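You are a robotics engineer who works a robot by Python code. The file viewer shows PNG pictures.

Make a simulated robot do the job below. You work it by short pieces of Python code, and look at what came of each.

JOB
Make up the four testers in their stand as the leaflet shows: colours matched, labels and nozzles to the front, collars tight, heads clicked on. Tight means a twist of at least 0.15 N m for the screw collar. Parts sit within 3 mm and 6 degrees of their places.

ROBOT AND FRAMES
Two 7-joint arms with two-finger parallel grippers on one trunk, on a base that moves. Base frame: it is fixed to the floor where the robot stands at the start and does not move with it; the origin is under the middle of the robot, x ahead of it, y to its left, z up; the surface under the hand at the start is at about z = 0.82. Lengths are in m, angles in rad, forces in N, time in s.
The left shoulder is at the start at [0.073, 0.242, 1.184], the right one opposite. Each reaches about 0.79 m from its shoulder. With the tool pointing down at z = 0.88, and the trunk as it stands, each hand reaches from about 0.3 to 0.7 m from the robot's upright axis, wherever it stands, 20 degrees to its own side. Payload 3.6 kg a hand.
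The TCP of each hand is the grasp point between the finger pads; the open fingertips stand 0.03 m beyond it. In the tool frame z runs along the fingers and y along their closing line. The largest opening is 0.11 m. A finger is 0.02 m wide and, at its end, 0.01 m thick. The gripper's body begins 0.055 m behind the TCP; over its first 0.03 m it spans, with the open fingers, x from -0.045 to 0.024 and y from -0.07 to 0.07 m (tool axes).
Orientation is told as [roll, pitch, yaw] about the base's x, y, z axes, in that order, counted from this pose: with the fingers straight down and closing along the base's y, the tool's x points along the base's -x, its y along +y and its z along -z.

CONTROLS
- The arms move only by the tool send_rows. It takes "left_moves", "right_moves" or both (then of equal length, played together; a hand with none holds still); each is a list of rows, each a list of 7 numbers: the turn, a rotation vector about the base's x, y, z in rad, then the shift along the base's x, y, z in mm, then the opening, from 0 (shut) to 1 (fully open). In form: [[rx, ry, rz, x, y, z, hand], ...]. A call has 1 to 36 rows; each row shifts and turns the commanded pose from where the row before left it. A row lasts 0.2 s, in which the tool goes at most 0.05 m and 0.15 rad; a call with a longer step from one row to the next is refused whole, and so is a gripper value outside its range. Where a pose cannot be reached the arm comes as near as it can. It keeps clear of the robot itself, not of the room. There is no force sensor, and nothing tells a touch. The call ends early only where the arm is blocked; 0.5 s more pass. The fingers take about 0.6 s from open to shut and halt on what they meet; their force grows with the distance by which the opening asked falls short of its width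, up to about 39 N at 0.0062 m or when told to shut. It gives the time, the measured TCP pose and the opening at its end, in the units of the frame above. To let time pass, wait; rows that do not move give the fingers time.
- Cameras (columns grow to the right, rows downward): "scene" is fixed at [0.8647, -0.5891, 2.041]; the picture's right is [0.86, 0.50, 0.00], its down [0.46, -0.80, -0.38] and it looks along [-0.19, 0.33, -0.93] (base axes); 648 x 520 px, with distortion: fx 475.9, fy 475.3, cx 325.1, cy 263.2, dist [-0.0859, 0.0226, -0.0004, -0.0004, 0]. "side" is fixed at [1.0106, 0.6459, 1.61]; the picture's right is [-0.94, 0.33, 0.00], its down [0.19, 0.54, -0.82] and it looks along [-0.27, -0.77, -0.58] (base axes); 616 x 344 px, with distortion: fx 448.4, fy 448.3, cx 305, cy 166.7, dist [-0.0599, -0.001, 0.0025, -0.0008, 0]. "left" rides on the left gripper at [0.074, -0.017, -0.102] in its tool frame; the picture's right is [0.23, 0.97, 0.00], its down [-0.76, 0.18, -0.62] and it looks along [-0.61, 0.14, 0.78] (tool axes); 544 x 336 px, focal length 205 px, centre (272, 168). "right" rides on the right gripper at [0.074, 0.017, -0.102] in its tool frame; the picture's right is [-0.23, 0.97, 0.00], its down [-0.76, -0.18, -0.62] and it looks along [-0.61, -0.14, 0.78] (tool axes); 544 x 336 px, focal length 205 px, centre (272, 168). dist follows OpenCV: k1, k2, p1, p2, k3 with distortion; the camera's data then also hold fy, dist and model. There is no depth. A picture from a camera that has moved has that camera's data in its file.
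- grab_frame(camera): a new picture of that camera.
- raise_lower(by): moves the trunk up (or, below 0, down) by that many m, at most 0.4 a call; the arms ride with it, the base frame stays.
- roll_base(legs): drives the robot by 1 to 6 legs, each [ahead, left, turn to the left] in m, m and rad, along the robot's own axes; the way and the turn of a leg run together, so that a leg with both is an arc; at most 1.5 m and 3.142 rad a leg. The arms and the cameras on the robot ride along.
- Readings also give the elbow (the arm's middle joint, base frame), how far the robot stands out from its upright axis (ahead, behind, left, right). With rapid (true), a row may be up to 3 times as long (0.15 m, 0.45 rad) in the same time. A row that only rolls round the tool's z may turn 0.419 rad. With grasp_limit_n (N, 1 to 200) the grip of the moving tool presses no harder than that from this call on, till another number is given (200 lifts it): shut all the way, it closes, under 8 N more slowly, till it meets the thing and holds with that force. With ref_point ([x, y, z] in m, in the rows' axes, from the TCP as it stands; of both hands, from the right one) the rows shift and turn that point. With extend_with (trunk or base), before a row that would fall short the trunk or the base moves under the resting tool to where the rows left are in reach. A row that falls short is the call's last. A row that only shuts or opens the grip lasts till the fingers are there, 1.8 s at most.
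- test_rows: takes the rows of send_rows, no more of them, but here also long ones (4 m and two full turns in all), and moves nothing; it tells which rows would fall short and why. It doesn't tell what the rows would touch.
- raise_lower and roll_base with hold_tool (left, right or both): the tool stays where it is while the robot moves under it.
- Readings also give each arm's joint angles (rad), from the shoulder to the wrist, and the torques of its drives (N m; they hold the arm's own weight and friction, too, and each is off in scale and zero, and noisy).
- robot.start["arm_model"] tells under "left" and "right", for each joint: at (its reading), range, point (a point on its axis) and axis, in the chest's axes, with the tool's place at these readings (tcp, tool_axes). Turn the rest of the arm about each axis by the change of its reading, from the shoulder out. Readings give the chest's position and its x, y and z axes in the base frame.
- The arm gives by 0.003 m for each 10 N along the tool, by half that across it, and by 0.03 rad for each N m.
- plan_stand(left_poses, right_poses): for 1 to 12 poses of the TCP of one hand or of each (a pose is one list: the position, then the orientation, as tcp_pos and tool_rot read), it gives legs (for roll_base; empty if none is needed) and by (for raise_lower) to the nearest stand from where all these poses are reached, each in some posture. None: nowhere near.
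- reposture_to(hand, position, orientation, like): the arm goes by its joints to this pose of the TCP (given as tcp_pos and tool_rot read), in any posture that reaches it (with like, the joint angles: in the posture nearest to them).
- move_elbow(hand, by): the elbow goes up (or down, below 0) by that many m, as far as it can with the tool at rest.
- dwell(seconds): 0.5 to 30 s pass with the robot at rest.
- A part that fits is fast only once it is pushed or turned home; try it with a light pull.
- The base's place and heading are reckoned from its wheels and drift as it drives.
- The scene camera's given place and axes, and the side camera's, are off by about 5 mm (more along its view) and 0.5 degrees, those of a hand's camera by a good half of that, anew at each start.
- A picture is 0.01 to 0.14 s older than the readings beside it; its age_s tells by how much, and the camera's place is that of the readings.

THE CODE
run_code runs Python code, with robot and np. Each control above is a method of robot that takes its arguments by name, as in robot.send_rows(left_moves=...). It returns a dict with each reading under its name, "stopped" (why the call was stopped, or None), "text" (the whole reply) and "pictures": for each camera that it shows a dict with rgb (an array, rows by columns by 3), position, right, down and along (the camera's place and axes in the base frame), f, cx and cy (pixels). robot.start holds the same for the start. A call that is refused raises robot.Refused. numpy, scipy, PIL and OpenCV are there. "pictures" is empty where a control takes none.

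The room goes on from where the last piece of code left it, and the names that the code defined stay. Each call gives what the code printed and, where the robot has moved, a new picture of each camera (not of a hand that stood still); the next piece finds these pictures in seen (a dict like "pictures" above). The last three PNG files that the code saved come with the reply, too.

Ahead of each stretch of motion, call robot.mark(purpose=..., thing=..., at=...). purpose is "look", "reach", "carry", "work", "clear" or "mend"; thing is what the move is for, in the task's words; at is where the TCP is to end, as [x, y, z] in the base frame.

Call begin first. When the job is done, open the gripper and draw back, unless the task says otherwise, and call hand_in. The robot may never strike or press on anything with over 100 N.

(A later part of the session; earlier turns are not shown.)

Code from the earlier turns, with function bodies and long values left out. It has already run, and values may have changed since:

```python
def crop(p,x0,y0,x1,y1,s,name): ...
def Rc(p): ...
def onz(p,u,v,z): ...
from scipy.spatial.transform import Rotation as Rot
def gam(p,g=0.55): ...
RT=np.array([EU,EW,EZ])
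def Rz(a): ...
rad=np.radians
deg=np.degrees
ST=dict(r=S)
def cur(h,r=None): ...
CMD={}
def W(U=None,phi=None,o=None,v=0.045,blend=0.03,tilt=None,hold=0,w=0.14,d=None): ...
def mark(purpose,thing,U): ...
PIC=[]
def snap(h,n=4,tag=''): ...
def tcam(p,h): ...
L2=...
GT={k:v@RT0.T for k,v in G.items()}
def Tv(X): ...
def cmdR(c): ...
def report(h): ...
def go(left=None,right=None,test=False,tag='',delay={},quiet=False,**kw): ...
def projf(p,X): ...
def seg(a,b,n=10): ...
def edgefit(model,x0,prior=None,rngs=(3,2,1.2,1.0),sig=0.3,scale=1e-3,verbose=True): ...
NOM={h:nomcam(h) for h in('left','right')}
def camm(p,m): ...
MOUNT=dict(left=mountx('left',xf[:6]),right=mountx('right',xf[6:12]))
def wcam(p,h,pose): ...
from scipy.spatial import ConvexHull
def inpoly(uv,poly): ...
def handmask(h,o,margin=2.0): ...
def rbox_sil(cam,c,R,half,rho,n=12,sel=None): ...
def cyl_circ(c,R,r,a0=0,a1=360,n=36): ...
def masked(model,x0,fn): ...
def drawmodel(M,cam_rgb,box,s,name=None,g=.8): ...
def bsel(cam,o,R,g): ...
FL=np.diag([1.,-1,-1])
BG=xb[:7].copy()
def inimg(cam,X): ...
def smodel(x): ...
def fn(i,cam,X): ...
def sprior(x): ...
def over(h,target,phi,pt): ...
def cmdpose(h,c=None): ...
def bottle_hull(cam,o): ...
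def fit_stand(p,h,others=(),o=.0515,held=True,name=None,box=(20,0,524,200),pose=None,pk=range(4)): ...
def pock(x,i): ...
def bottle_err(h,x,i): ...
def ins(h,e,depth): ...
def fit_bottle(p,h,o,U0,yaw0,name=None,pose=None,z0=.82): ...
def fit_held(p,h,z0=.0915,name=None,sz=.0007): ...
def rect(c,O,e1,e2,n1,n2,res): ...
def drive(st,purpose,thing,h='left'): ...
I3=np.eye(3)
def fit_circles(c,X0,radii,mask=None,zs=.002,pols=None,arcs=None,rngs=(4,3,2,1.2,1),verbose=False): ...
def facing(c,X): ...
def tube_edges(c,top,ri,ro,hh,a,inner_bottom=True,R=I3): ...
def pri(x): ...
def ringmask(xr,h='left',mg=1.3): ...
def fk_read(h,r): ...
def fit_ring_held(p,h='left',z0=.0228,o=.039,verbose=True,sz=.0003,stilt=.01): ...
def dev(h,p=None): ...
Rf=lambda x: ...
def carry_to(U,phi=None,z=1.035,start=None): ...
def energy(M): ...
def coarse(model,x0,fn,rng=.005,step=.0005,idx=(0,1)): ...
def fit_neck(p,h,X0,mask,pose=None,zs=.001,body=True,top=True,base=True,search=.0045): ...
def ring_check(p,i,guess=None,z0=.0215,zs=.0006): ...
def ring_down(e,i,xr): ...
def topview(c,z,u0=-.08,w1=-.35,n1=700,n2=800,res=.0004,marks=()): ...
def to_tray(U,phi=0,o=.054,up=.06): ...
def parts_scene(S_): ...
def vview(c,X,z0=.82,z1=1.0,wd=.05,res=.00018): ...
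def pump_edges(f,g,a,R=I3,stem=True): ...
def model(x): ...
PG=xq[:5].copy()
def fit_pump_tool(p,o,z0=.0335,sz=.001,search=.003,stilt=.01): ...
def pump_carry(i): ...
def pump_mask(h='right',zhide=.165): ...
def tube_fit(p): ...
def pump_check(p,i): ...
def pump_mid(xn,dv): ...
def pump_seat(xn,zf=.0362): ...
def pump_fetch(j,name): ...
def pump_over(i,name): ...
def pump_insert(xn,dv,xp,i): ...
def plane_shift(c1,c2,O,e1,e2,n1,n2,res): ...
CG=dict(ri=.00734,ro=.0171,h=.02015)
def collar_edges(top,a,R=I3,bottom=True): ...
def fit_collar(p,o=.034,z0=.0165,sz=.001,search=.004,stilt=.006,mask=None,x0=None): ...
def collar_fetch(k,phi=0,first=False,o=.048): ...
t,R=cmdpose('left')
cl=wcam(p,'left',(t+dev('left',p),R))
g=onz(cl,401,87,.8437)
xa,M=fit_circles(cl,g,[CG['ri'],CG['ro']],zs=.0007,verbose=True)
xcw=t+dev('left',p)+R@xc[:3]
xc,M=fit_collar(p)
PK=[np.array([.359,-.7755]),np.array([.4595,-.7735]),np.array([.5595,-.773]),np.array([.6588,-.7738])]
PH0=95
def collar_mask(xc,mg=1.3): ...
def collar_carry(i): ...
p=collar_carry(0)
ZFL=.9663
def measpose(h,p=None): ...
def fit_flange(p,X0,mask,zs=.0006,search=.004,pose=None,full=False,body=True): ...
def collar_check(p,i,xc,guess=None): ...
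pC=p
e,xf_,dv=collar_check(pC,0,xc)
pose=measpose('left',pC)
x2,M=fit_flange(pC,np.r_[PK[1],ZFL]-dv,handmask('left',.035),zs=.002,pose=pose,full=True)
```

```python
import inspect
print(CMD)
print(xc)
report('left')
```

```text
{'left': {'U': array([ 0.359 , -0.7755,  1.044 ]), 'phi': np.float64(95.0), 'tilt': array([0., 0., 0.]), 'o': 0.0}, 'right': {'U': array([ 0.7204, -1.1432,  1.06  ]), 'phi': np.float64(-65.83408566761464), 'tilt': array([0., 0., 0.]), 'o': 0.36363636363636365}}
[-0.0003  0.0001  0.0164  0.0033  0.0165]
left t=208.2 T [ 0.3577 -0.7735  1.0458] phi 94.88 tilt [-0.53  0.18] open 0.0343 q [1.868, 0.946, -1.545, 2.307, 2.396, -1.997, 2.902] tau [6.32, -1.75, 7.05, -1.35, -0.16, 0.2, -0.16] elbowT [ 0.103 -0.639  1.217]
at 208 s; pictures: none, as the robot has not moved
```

```python
print(CG,PG)
p=snap('left',tag='hover0 again')
e,xf_,dv=collar_check(p,0,xc)
from PIL import Image
Image.fromarray(np.clip(p['rgb'],0,255).astype(np.uint8)).resize((1088,672),Image.LANCZOS).save('b.png')
```

```text
{'ri': 0.00734, 'ro': 0.0171, 'h': 0.02015} [0.0132 0.0068 0.0147 0.0039 0.0351]
pts 73 / 74 rms px 0.23
collar top in tool mm [-0.62  0.14 16.77] tilt deg [0.09 0.72]
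pts 52 / 52 rms px 0.13
flange [ 0.3575 -0.776   0.9647] prior z 0.9650 yaw -0.6 body off [ 0.6 -0.4] sd [0.09 0.16 0.46]
dev [-1.3  2.2  1.3] collar top - flange mm [ 1.11  1.13 62.56] true flange [ 0.3562 -0.7737  0.966 ]
at 208 s; pictures: a.png, b.png
```

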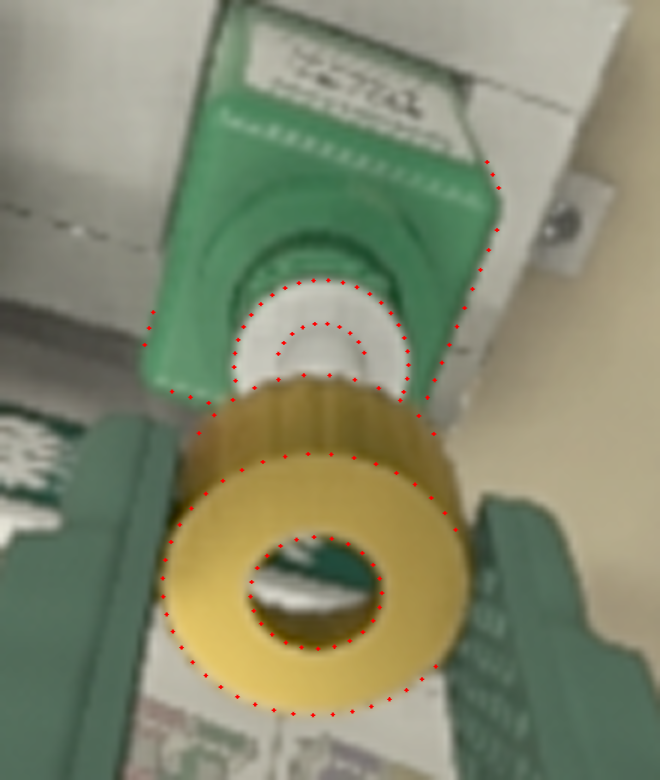

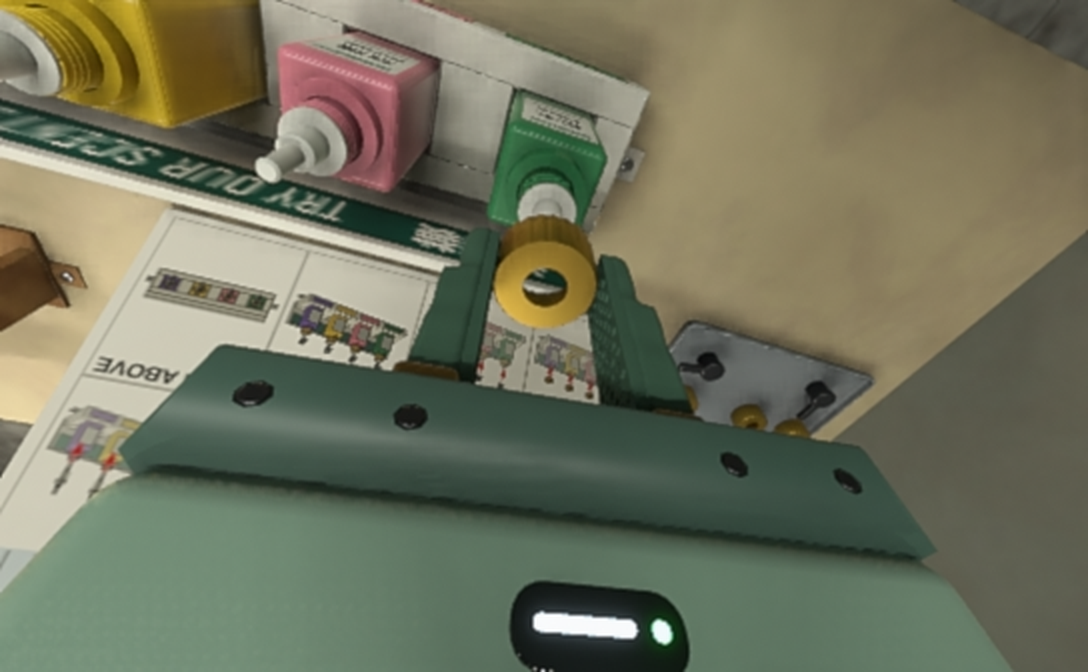

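```python
CMD['left']['tilt']=rad(np.array([.08,.42,0]))
U=np.array([.3572,-.7750,1.003])
mark('carry','screw collar',[U[0],U[1],.988])
r=go(left=[W([U[0],U[1],1.036],tilt=[0,0,0],v=.008,blend=.003),W(U,v=.010,hold=1)],tag='collar0 near')
p=snap('left',tag='collar0 near');print(dev('left',p)*1000)
x1,M1=fit_collar(p,z0=xc[2],sz=.0004,search=0,x0=xc)
drawmodel(M1,p['rgb'],(220,65,330,185),6,'a.png',g=.7)
```

```text
left t=209.9 T [ 0.3548 -0.774   1.0044] phi 94.88 tilt [0.04 0.18] open 0.0343 q [1.745, 0.96, -1.566, 2.337, 2.222, -1.927, 2.875] tau [6.74, -2.05, 6.83, -0.41, -0.16, 0.19, -0.06] elbowT [ 0.102 -0.638  1.193]
   meas-cmd mm [-2.4  1.   1.4] rot deg [ 0.18 -0.04 -0.12]
[-2.0454  0.4933  0.7761]
pts 70 / 74 rms px 0.27
collar top in tool mm [-0.38  0.06 16.38] tilt deg [0.06 0.85]
at 210 s; pictures: scene, left, side, a.png
```

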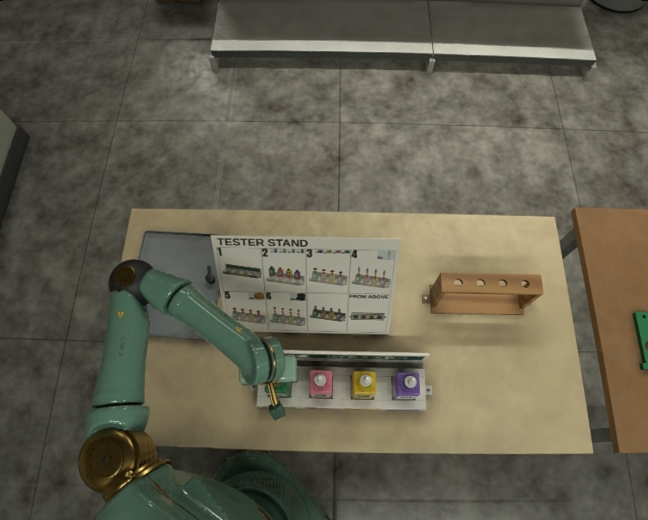

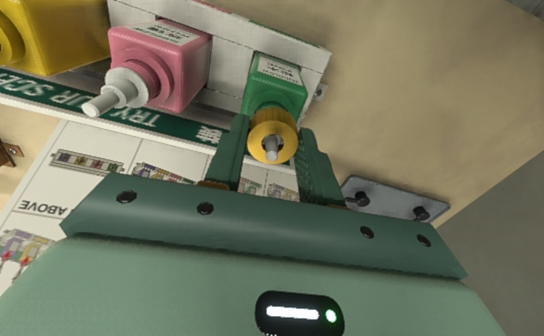

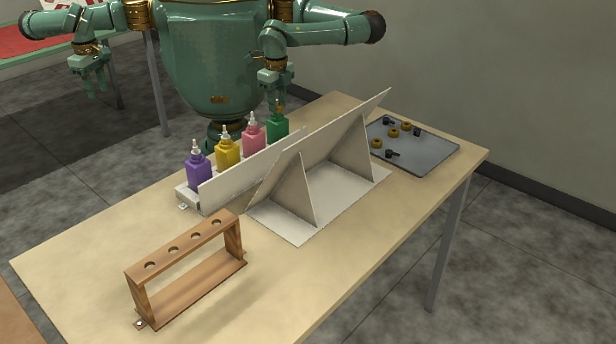

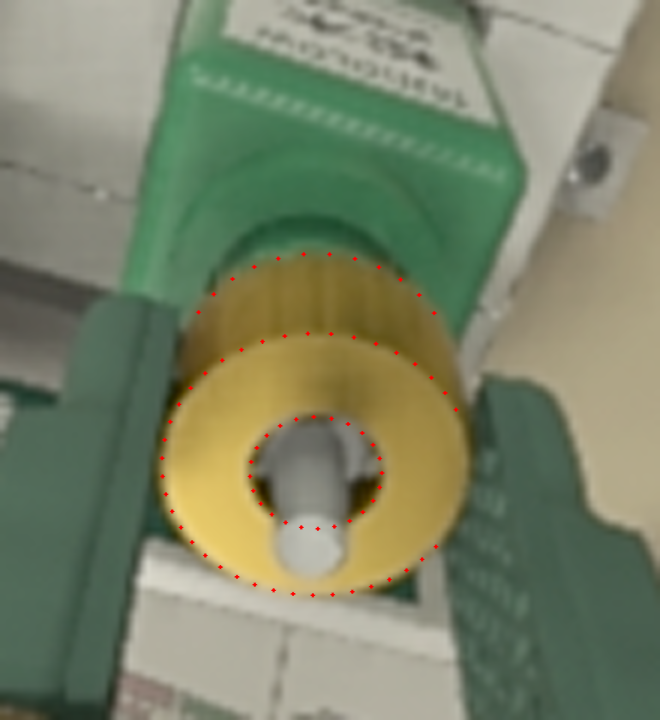

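```python
def fit_stem(p,zt,x0=(0,0),search=.002,sz=.0006):
    """stem top in tool frame; zt = expected tool z of the stem top"""
    c=tcam(p,'left');x0=np.array([x0[0],x0[1],zt])
    def model(x):
        d=c['position'][:2]-x[:2];n=np.array([-d[1],d[0],0])/np.linalg.norm(d)
        E=[cyl_circ(x,I3,PG[3],0,345,24)]
        for s in(1,-1): E.append(seg(x+s*n*PG[3]+[0,0,.003],x+s*n*PG[3]+[0,0,.010],5))
        return [(c,e) for e in E]
    fn=lambda i,cam,X:np.ones(len(X),bool)
    x=coarse(model,x0,fn,search,step=.0003) if search else x0
    x,s=edgefit(model,x,lambda x:np.r_[(x[2]-zt)/sz],rngs=(1.2,1,1))
    print('stem top in tool mm',np.round(x*1000,2),'prior z %.1f'%(zt*1000),'sd',np.round(s*1000,2));return x,model(x)
xs,M2=fit_stem(p,1.0038-1.0012)
c=tcam(p,'left')
Mb=[(c,cyl_circ(xs+[0,0,PG[4]-PG[2]],I3,PG[1],0,350,36))]
drawmodel(M1+M2+Mb,p['rgb'],(240,105,305,170),12,'a.png',g=.7)
```

```text
pts 30 / 34 rms px 0.22
stem top in tool mm [-0.78 -0.42  2.78] prior z 2.6 sd [0.37 0.1  0.53]
at 210 s; pictures: a.png
```

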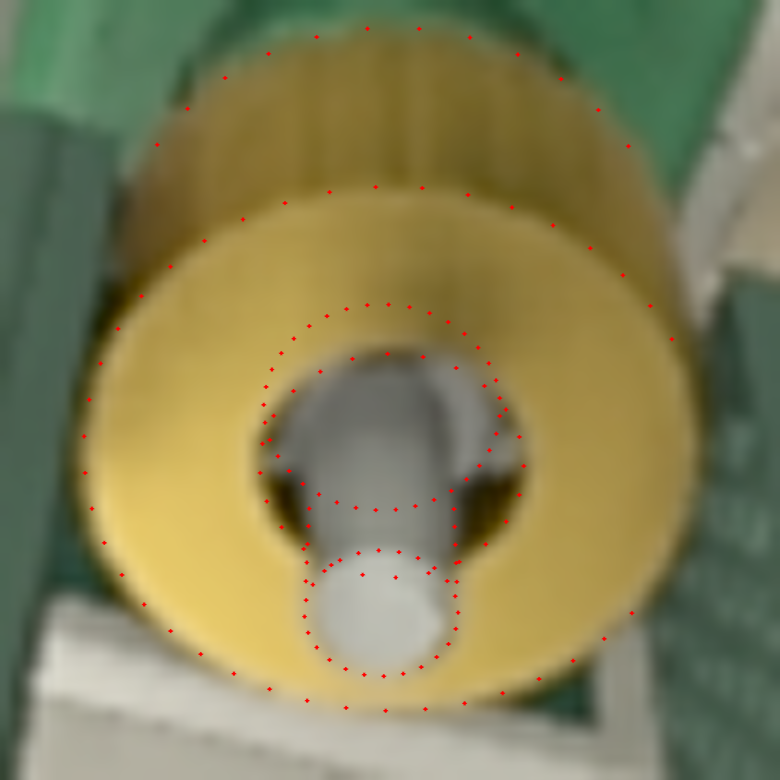

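```python
U=np.array([.3577,-.7747,.990])
r=go(left=[W([U[0],U[1],1.001],v=.003,blend=.001),W(U,v=.004,hold=1)],tag='collar0 down')
p=snap('left',tag='collar0 down');print(dev('left',p)*1000)
x1,M1=fit_collar(p,z0=xc[2],sz=.0006,search=0,x0=xc)
xs,M2=fit_stem(p,.9908-1.0012,sz=.002)
drawmodel(M1+M2,p['rgb'],(220,65,330,195),6,'a.png',g=.7)
```

```text
left t=211.2 T [ 0.3584 -0.7745  0.992 ] phi 94.88 tilt [-0.06  0.05] open 0.0343 q [1.712, 0.956, -1.574, 2.33, 2.176, -1.909, 2.864] tau [6.04, -1.91, 5.7, -0.24, -0.11, 0.2, -0.11] elbowT [ 0.103 -0.637  1.183]
   meas-cmd mm [0.7 0.2 2. ] rot deg [ 0.05  0.06 -0.12]
[-0.1877  0.6579  1.9039]
pts 64 / 74 rms px 0.30
collar top in tool mm [ 0.03  0.02 15.59] tilt deg [0.12 0.94]
pts 32 / 34 rms px 0.27
stem top in tool mm [  0.3   -0.09 -10.03] prior z -10.4 sd [0.67 0.16 0.89]
at 211 s; pictures: scene, left, side, a.png
```

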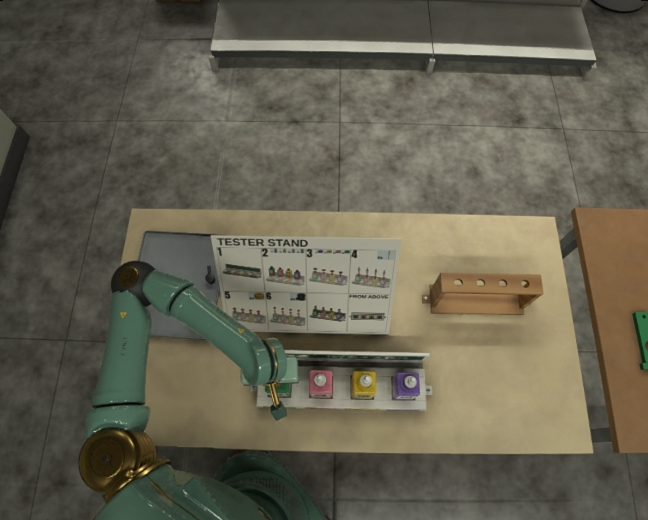

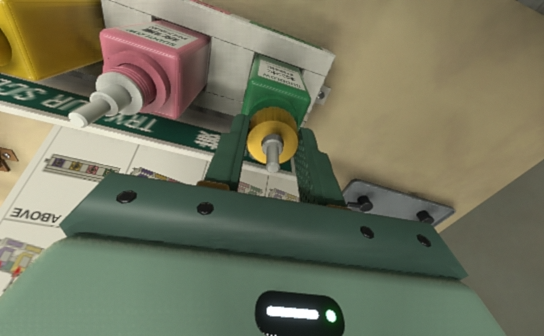

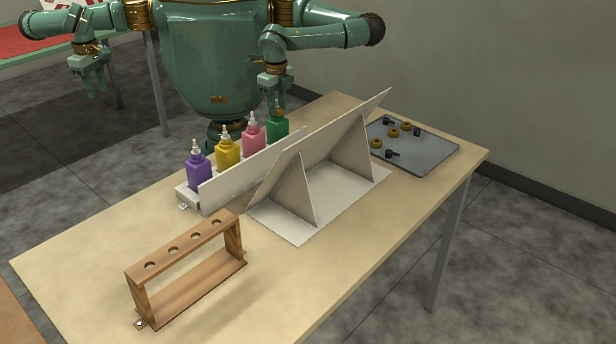

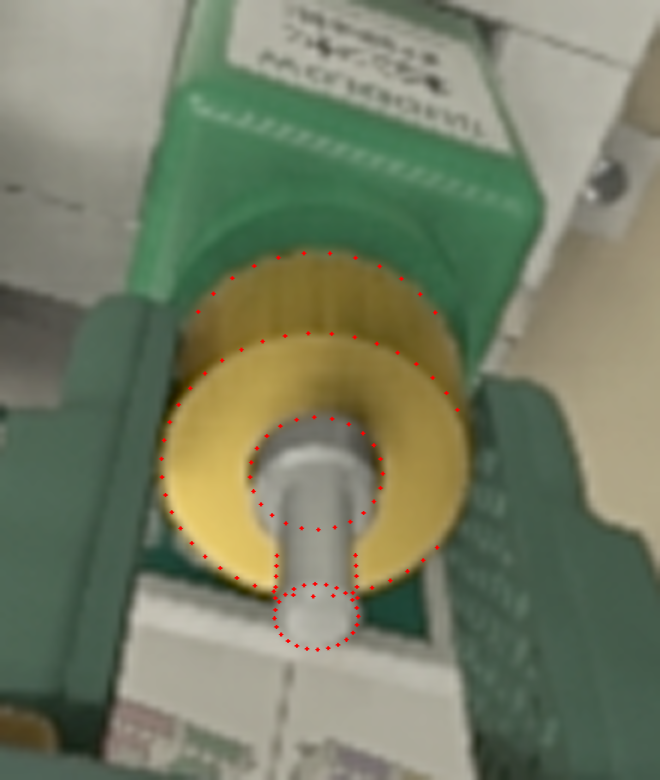

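```python
def cstate(tag='',n=4,draw=True,zt=None):
    global x1,xs
    p=snap('left',n,tag=tag);dv=dev('left',p)
    x1,M1=fit_collar(p,z0=xc[2],sz=.0006,search=0,x0=xc)
    xs,M2=fit_stem(p,CMD['left']['U'][2]+dv[2]-1.0018 if zt is None else zt,sz=.002)
    print('dev',np.round(dv*1000,1),'stem top above collar top mm %.1f'%((x1[2]-xs[2])*1000))
    if draw: drawmodel(M1+M2,p['rgb'],(210,65,340,200),6,'a.png',g=.7)
    return p
mark('work','screw collar',[U[0],U[1],.987])
try:
    r=go(left=[W([U[0],U[1],.9885],phi=-25,w=.3)],tag='screw0 a')
except robot.Refused as ex:
    print('refused',ex)
else:
    p=cstate('screw0 a')
```

```text
left t=213.4 T [ 0.357  -0.7726  0.9905] phi -24.98 tilt [0.17 0.49] open 0.0343 q [1.452, 0.935, -1.279, 2.337, 2.251, -2.155, 0.908] tau [5.6, -0.67, 5.58, 0.43, 0.03, 0.41, -0.18] elbowT [ 0.106 -0.641  1.134]
   meas-cmd mm [-0.7  2.1  2. ] rot deg [ 0.49 -0.17  0.02]
pts 63 / 74 rms px 0.29
collar top in tool mm [-0.07  0.22 16.18] tilt deg [0.15 0.81]
pts 29 / 34 rms px 0.25
stem top in tool mm [  0.24   0.01 -11.13] prior z -11.1 sd [0.69 0.18 0.87]
dev [-0.5  0.3  2.2] stem top above collar top mm 27.3
at 213 s; pictures: scene, left, side, a.png
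```

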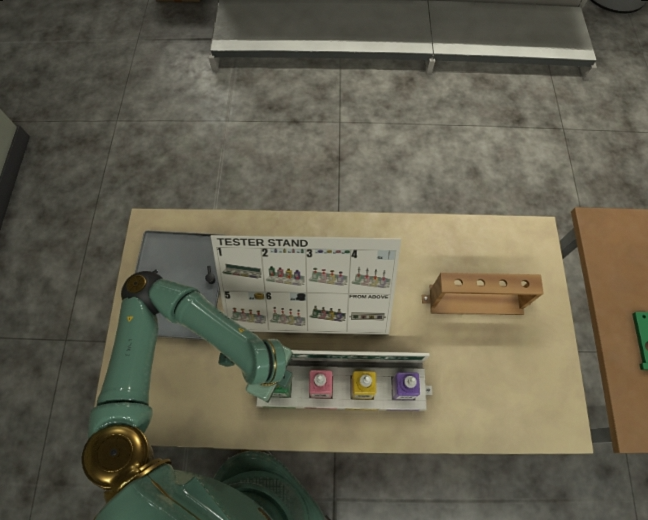

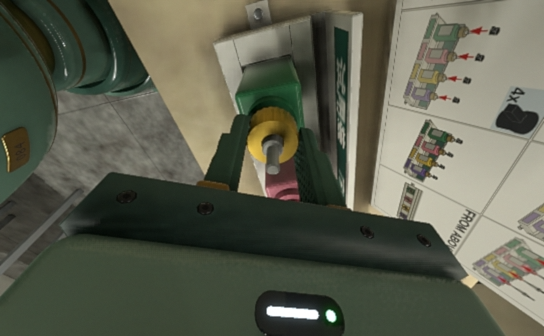

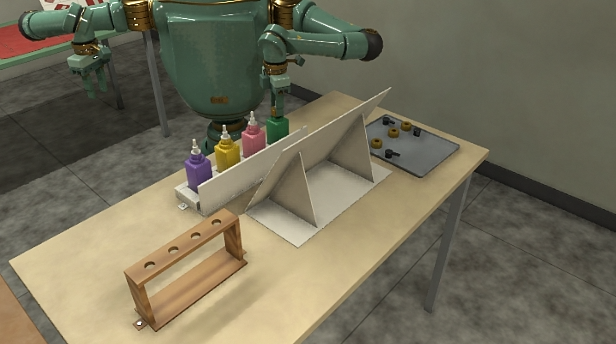

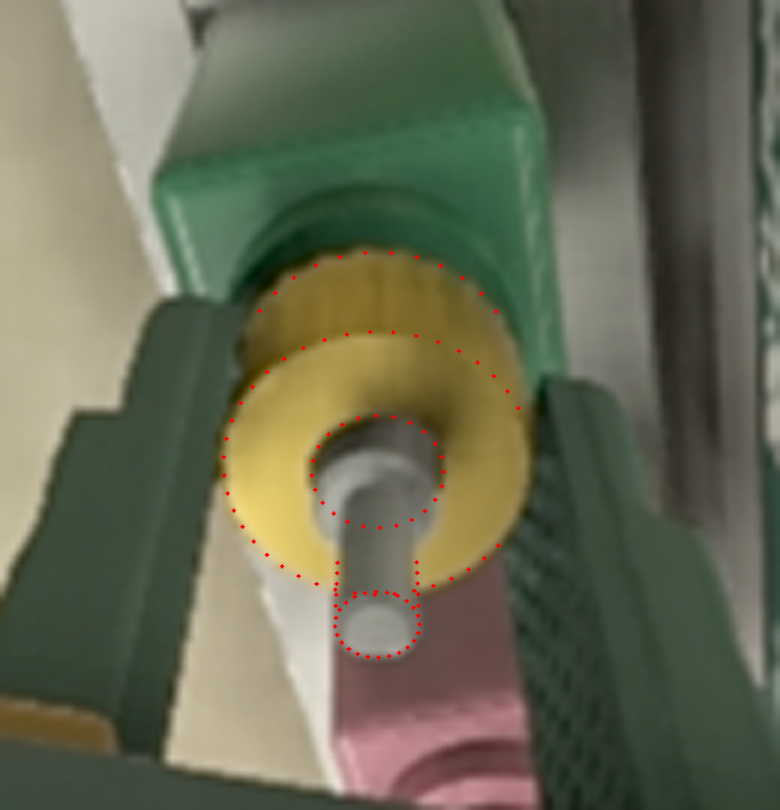

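```python
wp=[W([U[0],U[1],.9868],phi=-200,w=.4)]
if go(left=wp,test=True):
    r=go(left=wp,tag='screw0 b',grasp_limit_n=14)
    p=cstate('screw0 b')
```

```text
10 rows; every row is in reach
left t=215.7 T [ 0.3573 -0.7736  0.9887] phi 159.75 tilt [ 0.01 -0.13] open 0.0344 q [1.232, 0.878, -1.035, 2.328, 2.365, -2.41, -2.009] tau [5.84, 0.45, 5.14, 1.17, -0.18, 0.15, -0.18] elbowT [ 0.11  -0.651  1.092]
   meas-cmd mm [-0.4  1.1  1.9] rot deg [-0.13 -0.01 -0.25]
pts 56 / 74 rms px 0.27
collar top in tool mm [ 0.05 -0.09 16.45] tilt deg [0.07 0.28]
pts 33 / 34 rms px 0.20
stem top in tool mm [  0.3    0.04 -12.39] prior z -13.0 sd [0.6  0.15 0.75]
dev [-0.7  0.6  2. ] stem top above collar top mm 28.8
at 216 s; pictures: scene, left, side, a.png
```

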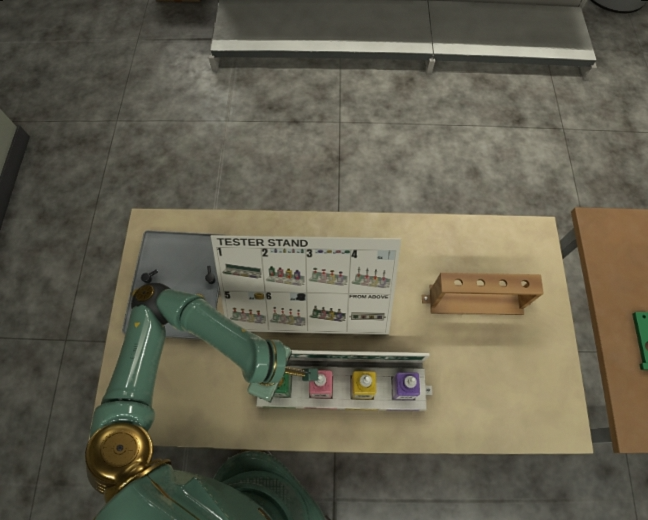

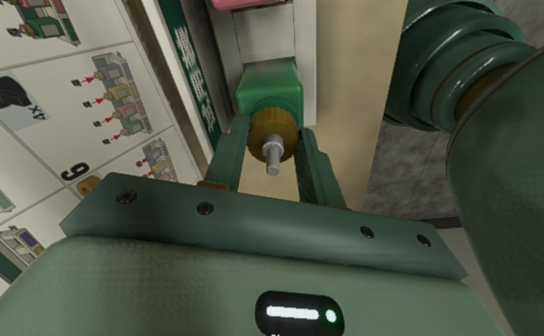

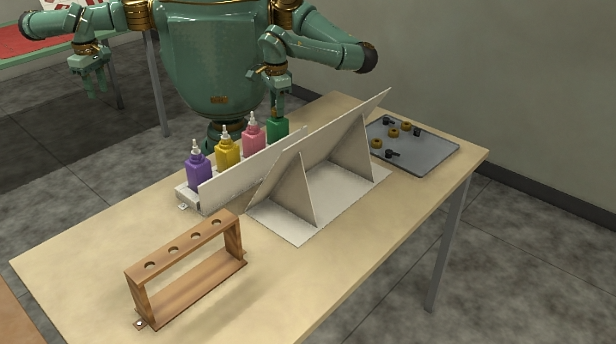

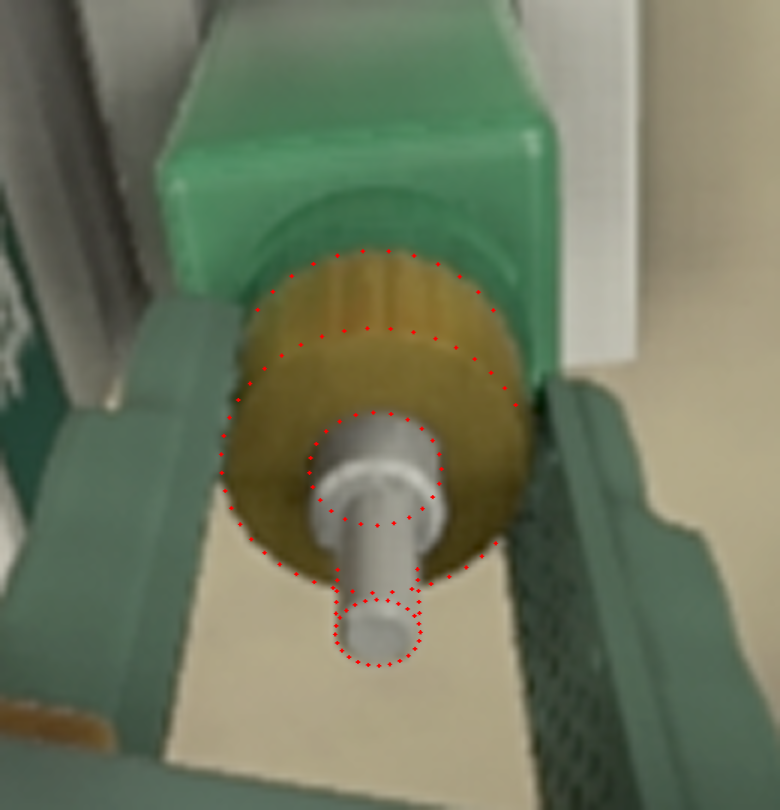

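```python
print([ (j['range']) for j in robot.start['arm_model']['left']['joints']] if 'joints' in robot.start['arm_model']['left'] else robot.start['arm_model']['left'])
for ph in(-245,-255,-265,-280):
    print(ph,end=' ');go(left=[W([U[0],U[1],.9862],phi=ph,w=.3)],test=True)
for ph in(90,95,100,110,120):
    print(ph,end=' ');go(left=[W([U[0],U[1],.988],phi=ph,w=.3)],test=True)
```

```text
{'at': [1.83033, 0.61977, -1.45334, 1.43693, 2.41379, -2.19946, 1.60623], 'range': [[-1.15192, 2.96706], [-0.40143, 2.56563], [-2.56563, 2.56563], [0.03491, 2.51327], [-2.86234, 2.86234], [-2.86234, 2.86234], [-3.00197, 3.00197]], 'point': [[0.0193, 0.1737, 0.0002], [0.0193, 0.2417, 0.0002], [0.0929, 0.2961, 0.0198], [0.2801, 0.3993, 0.0732], [0.3586, 0.3526, 0.1047], [0.4815, 0.2108, 0.1609], [0.4896, 0.2108, 0.1065]], 'axis': [[0.0, -1.0, 0.0], [-0.2573, 0.0, 0.9663], [-0.7866, -0.5808, -0.2094], [0.3213, -0.0955, -0.9422], [-0.6274, 0.7237, -0.2873], [-0.9301, 0.03, 0.366], [-0.1486, 0.0002, 0.9889]], 'slides': [False, False, False, False, False, False, False], 'tcp': [0.5097, 0.2108, -0.027], 'tool_axes': [[-0.9889, -0.0009, -0.1486], [-0.0008, 1.0, -0.0003], [0.1486, -0.0002, -0.9889]]}
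-245 5 rows; every row is in reach
-255 5 rows; every row is in reach
-265 6 rows; every row is in reach
-280 7 rows; every row is in reach
90 19 rows; every row is in reach
95 19 rows; every row is in reach
100 19 rows; every row is in reach
110 20 rows; every row is in reach
120 21 rows; every row is in reach
at 216 s; pictures: scene, side
```

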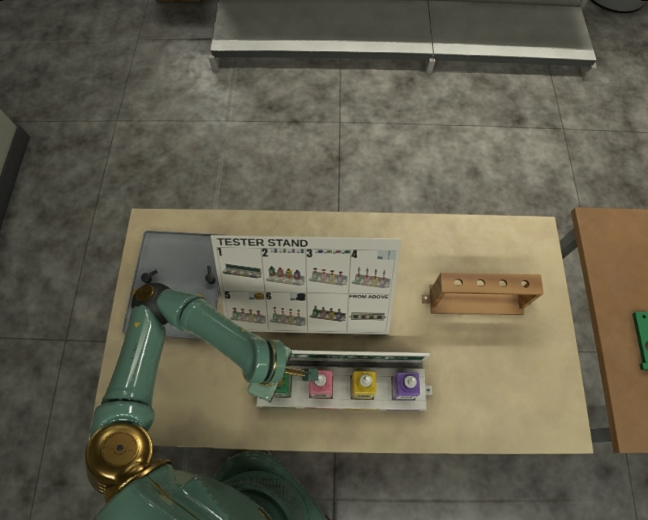

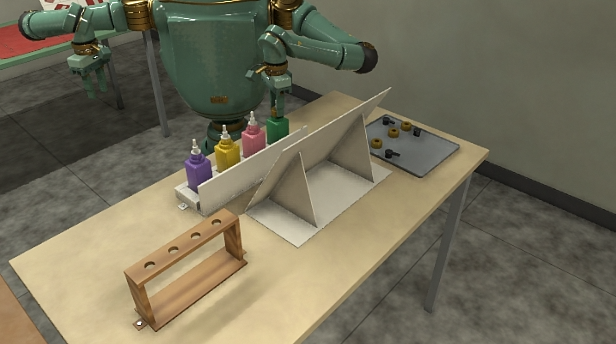

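```python
r=go(left=[W([U[0],U[1],.9865],phi=-255,w=.4)],tag='screw0 c')
p=cstate('screw0 c')
```

```text
left t=216.8 T [ 0.3572 -0.7736  0.9882] phi 105.02 tilt [-0.3 -0.2] open 0.0344 q [1.143, 0.838, -0.93, 2.328, 2.461, -2.573, -2.852] tau [5.01, 0.94, 5.54, 0.98, -0.25, 0.11, -0.17] elbowT [ 0.114 -0.654  1.072]
   meas-cmd mm [-0.5  1.1  1.7] rot deg [-0.2   0.3   0.02]
pts 62 / 74 rms px 0.30
collar top in tool mm [-0.22 -0.   16.33] tilt deg [0.17 0.91]
pts 28 / 34 rms px 0.25
stem top in tool mm [  2.42  -0.49 -15.67] prior z -13.0 sd [0.63 0.16 0.8 ]
dev [-1.4  0.9  2.3] stem top above collar top mm 32.0
at 217 s; pictures: scene, left, side, a.png
```

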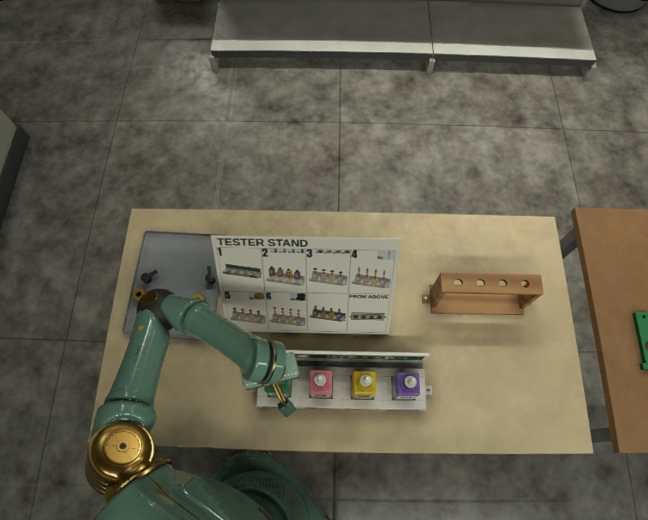

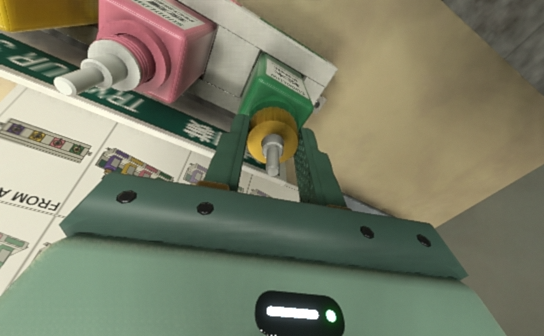

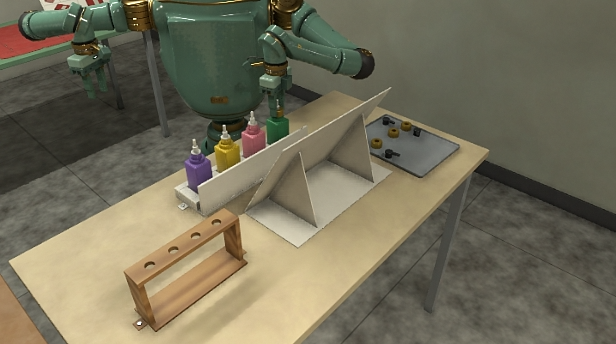

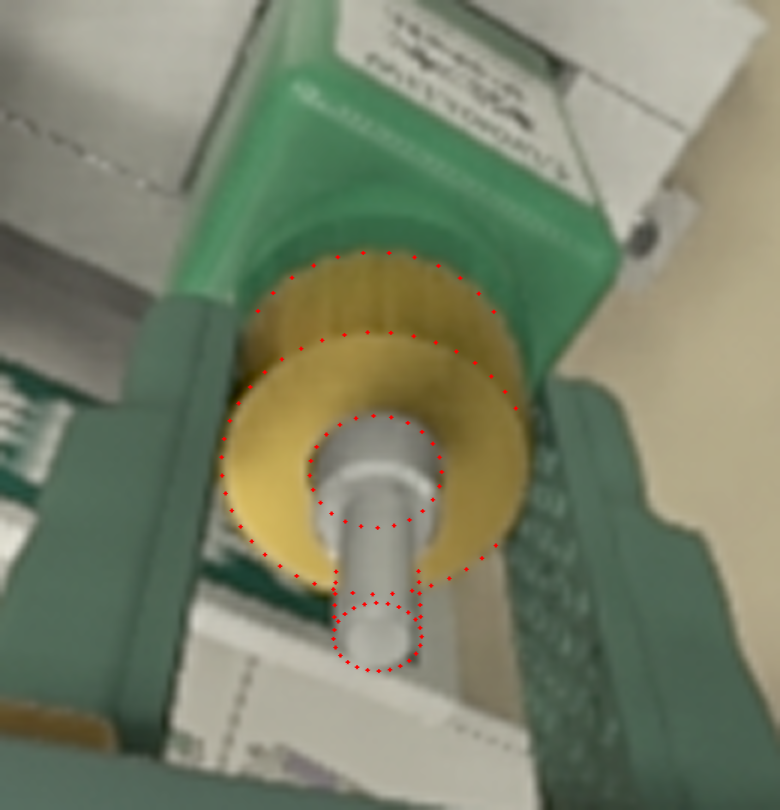

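```python
def stem_rise(p,x1):
    c=tcam(p,'left');ax=Rot.from_rotvec([x1[3],x1[4],0]).as_matrix()@np.array([0,0,-1.])*0+np.array([0,0,-1.])
    def model(x):
        X=np.r_[x1[:2]+x[1:3],x1[2]-x[0]];return [(c,cyl_circ(X,I3,PG[3]*.95,0,345,24))]
    hs=np.arange(.022,.037,.0003);h=hs[np.argmax([energy(model(np.array([h,0,0]))) for h in hs])]
    x,s=edgefit(model,[h,0,0],lambda x:np.r_[x[1]/.0001,x[2]/.0004],rngs=(1.2,1,1),verbose=False)
    return x[0],model(x)
for e in PIC[-5:]:
    x1,_=fit_collar(e['p'],z0=xc[2],sz=.0003,search=0,x0=xc);print(e['tag'],stem_rise(e['p'],x1)[0])
def tau(h='left',n=12):
    a=np.array([robot.grab_frame(camera='side')[h+'_joint torques'] for i in range(n)]);return a.mean(0),a.std(0)
print(tau())
```

```text
pts 71 / 74 rms px 0.27
collar top in tool mm [-0.39  0.06 16.4 ] tilt deg [0.07 0.87]
collar0 near 0.022870568781608713
pts 67 / 74 rms px 0.32
collar top in tool mm [-0.17  0.06 16.  ] tilt deg [0.11 0.87]
collar0 down 0.02488962183703962
pts 62 / 74 rms px 0.29
collar top in tool mm [-0.13  0.23 16.28] tilt deg [0.12 0.79]
screw0 a 0.027129081085393355
pts 56 / 74 rms px 0.27
collar top in tool mm [ 0.06 -0.09 16.43] tilt deg [0.07 0.28]
screw0 b 0.028647548994232636
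pts 62 / 74 rms px 0.30
collar top in tool mm [-0.24  0.   16.36] tilt deg [0.17 0.91]
screw0 c 0.02843805233234656
Traceback (most recent call last):
  File "code105", line 12, in <module>
    print(tau())
          ~~~^^
  File "code105", line 11, in tau
    a=np.array([robot.grab_frame(camera='side')[h+'_joint torques'] for i in range(n)]);return a.mean(0),a.std(0)
                ~~~~~~~~~~~~~~~~~~~~~~~~~~~~~~~^^^^^^^^^^^^^^^^^^^^
KeyError: 'left_joint torques'
at 217 s; pictures: none, as the robot has not moved
```

```python
g=robot.grab_frame(camera='side');print([k for k in g.keys()])
mark('work','screw collar',[U[0],U[1],.984])
wp=[W(o=.047),W([U[0],U[1],.9875],phi=95,w=.41,blend=-1),W(o=0)]
if go(left=wp,test=True):
    r=go(left=wp,tag='screw0 regrip',grasp_limit_n=11)
    p=snap('left',tag='screw0 regrip');dv=dev('left',p);print(dv*1000)
    x1,M1=fit_collar(p,z0=.016,sz=.002,search=0,x0=xc);h,M2=stem_rise(p,x1);print(h)
    drawmodel(M1+M2,p['rgb'],(210,65,340,200),6,'a.png',g=.7)
```

```text
['stopped', 'text', 'taken', 'pictures']
19 rows; every row is in reach
left t=222.1 T [ 0.3562 -0.7741  0.9895] phi 95.00 tilt [-0.11 -0.01] open 0.0351 q [2.019, 0.934, -1.908, 2.337, 2.131, -1.655, 2.742] tau [6.26, -2.3, 5.96, -0.43, -0.14, 0.15, -0.08] elbowT [ 0.107 -0.641  1.232]
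   meas-cmd mm [-1.5  0.6  2. ] rot deg [-0.01  0.11 -0.  ]
[-2.0676  0.7318  1.5366]
pts 63 / 74 rms px 0.30
collar top in tool mm [ 0.22 -0.03 15.64] tilt deg [0.13 1.09]
0.027950171418563954
at 222 s; pictures: scene, left, side, a.png
```

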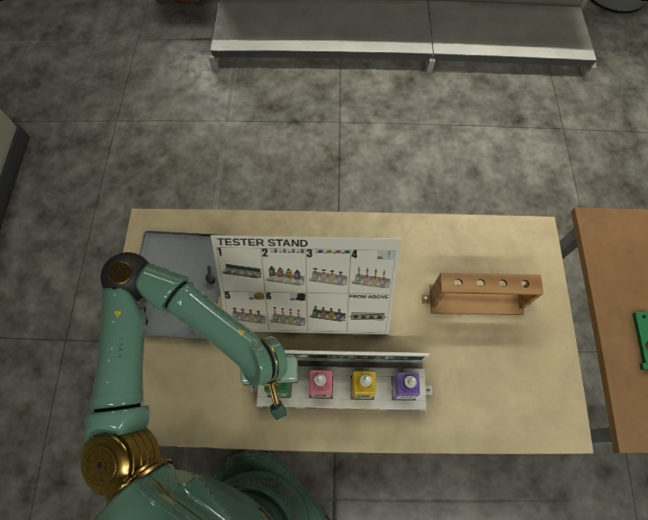

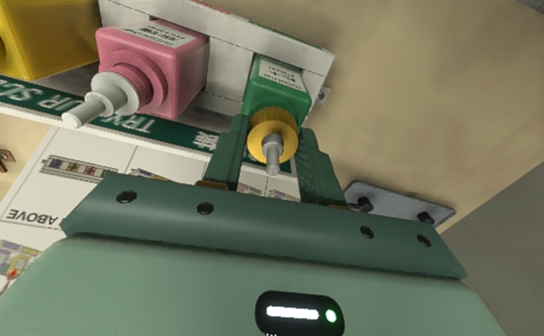

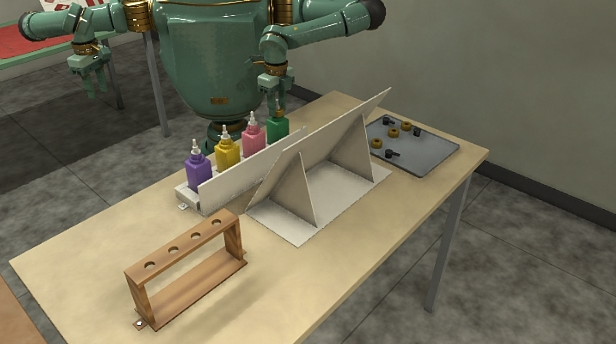

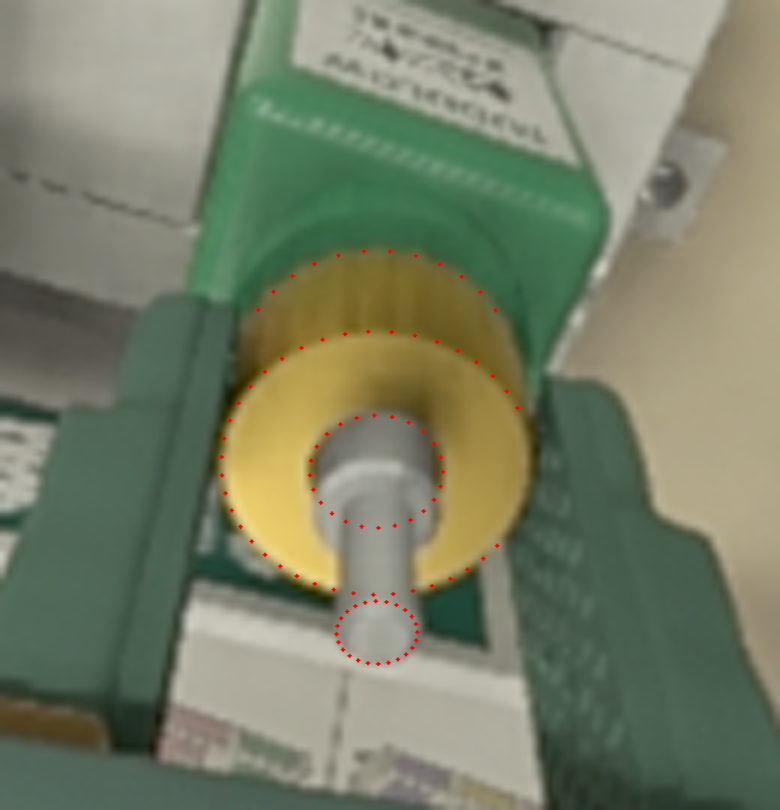

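```python
def twist(h='left'):
    r=ST['r'];t,R=cur(h);return r[h+'_joint torques'][6],deg(Tv(Rot.from_matrix(R@cmdR(CMD[h]).T).as_rotvec()))[2]
for k in range(3):
    ph=CMD['left']['phi']-115
    r=go(left=[W(d=[0,0,-.0012],phi=ph,w=.4)],tag='screw0 d%d'%k)
    t7,dr=twist();print('phi',ph,'tau7',t7,'lag deg %.2f'%dr)
    p=snap('left',tag='screw0 d%d'%k)
    if t7<-.3: break
x1,M1=fit_collar(p,z0=.016,sz=.001,search=0,x0=xc);h,M2=stem_rise(p,x1);print(h,dev('left',p)*1000)
drawmodel(M1+M2,p['rgb'],(210,65,340,200),6,'a.png',g=.7)
```

```text
left t=223.9 T [ 0.3564 -0.7742  0.9891] phi -20.00 tilt [-0.03  0.07] open 0.0351 q [1.731, 0.958, -1.607, 2.332, 2.157, -1.88, 0.845] tau [5.89, -0.89, 6.97, -0.47, -0.13, 0.16, -0.17] elbowT [ 0.104 -0.638  1.185]
   meas-cmd mm [-1.3  0.5  2.8] rot deg [0.07 0.03 0.  ]
phi -20.0 tau7 -0.17 lag deg 0.00
left t=225.6 T [ 0.3578 -0.7729  0.9868] phi -135.10 tilt [-0.16  0.16] open 0.0351 q [1.452, 0.937, -1.295, 2.332, 2.234, -2.136, -1.037] tau [6.08, -0.25, 7.04, 0.14, -0.23, 0.11, -0.15] elbowT [ 0.101 -0.64   1.136]
   meas-cmd mm [0.1 1.8 1.7] rot deg [ 0.16  0.16 -0.1 ]
phi -135.0 tau7 -0.15 lag deg -0.10
left t=227.4 T [ 0.3571 -0.7732  0.9875] phi 109.89 tilt [-0.04  0.11] open 0.0351 q [1.162, 0.852, -0.96, 2.332, 2.414, -2.515, -2.806] tau [6.5, 0.59, 5.83, 0.67, -0.16, 0.1, -0.17] elbowT [ 0.112 -0.654  1.078]
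   meas-cmd mm [-0.6  1.5  3.6] rot deg [ 0.11  0.04 -0.11]
phi -250.0 tau7 -0.17 lag deg -0.11
pts 62 / 74 rms px 0.32
collar top in tool mm [ 0.08 -0.16 16.16] tilt deg [0.15 0.7 ]
0.030967179695035568 [-0.7221  0.5906  2.4245]
at 227 s; pictures: scene, left, side, a.png
```

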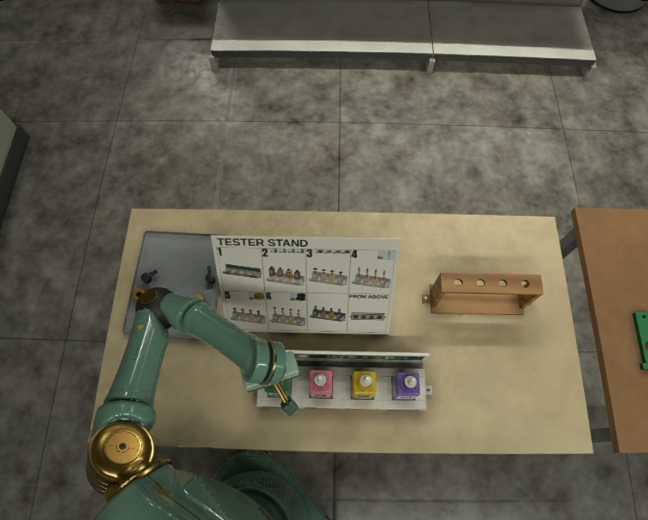

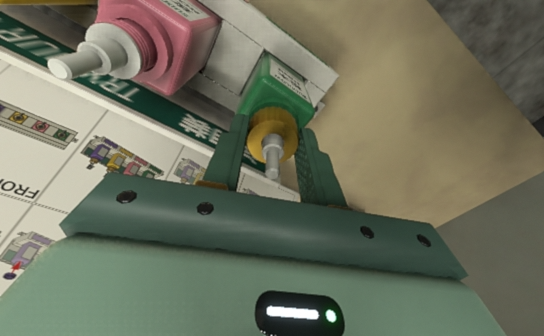

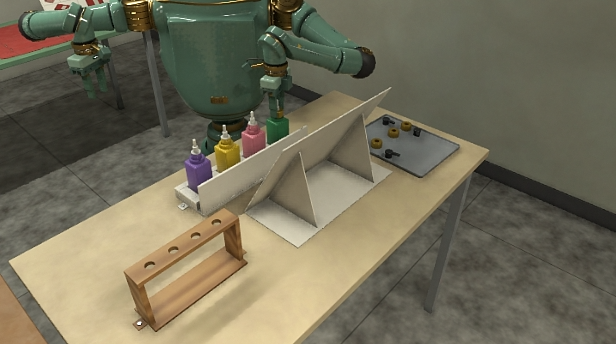

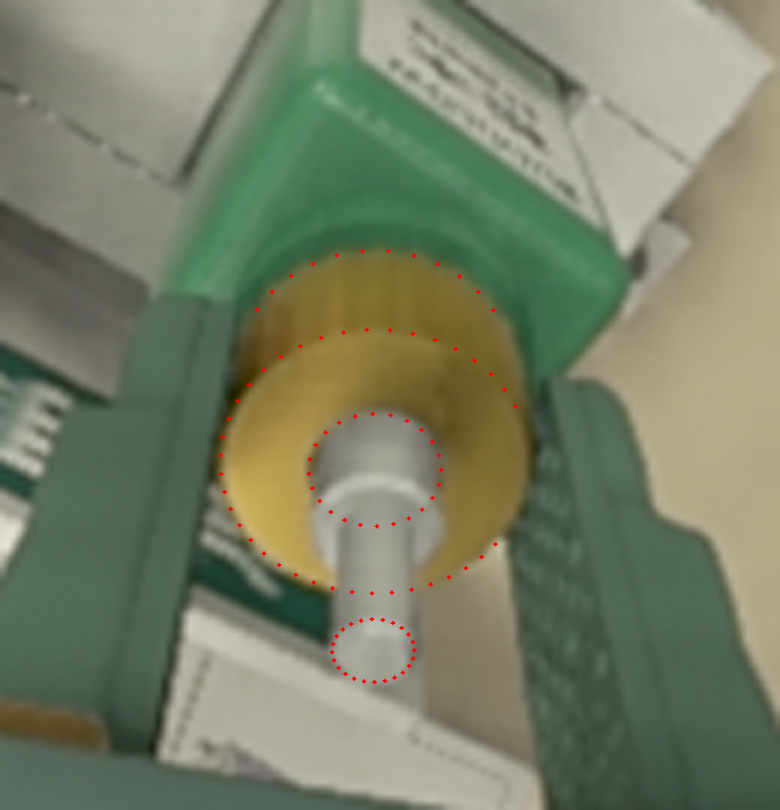

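```python
wp=[W(o=.047),W([U[0],U[1],.9848],phi=95,w=.41,blend=-1),W(o=0)]
if go(left=wp,test=True):
    r=go(left=wp,tag='screw0 regrip2',grasp_limit_n=11)
    p=snap('left',tag='screw0 regrip2')
    for k in range(5):
        ph=CMD['left']['phi']-69
        r=go(left=[W(d=[0,0,-.00058],phi=ph,w=.35)],tag='screw0 e%d'%k,quiet=True)
        t7,dr=twist();print('phi',ph,'tau7',t7,'lag deg %.2f'%dr,'dev',np.round(dev('left')*1000,1))
        p=snap('left',tag='screw0 e%d'%k)
        if t7<-.27: break
    report('left')
    x1,M1=fit_collar(p,z0=.016,sz=.001,search=0,x0=xc);h,M2=stem_rise(p,x1);print(h,dev('left',p)*1000)
    drawmodel(M1+M2,p['rgb'],(210,65,340,200),6,'a.png',g=.7)
```

```text
19 rows; every row is in reach
left t=233.1 T [ 0.3567 -0.7737  0.9876] phi 95.05 tilt [-0.05 -0.12] open 0.0352 q [1.97, 0.935, -1.88, 2.334, 2.114, -1.67, 2.754] tau [6.22, -2.14, 6.49, -0.61, -0.17, 0.08, -0.15] elbowT [ 0.104 -0.641  1.227]
   meas-cmd mm [-1.   1.   2.8] rot deg [-0.12  0.05  0.05]
phi 26.0 tau7 -0.21 lag deg 0.30 dev [-1.4  0.3  2.3]
phi -43.0 tau7 -0.29 lag deg -0.03 dev [-2.4  0.5  1.5]
left t=235.8 T [ 0.3554 -0.7733  0.9848] phi -43.03 tilt [0.04 0.04] open 0.0351 q [1.681, 0.967, -1.559, 2.337, 2.159, -1.913, 0.456] tau [5.75, -0.89, 6.71, 0.62, -0.16, 0.17, -0.29] elbowT [ 0.1   -0.641  1.176]
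pts 65 / 74 rms px 0.25
collar top in tool mm [-1.42  0.04 15.71] tilt deg [0.06 1.03]
0.031923507168900966 [-2.2304  0.785   1.5075]
at 236 s; pictures: scene, left, side, a.png
```

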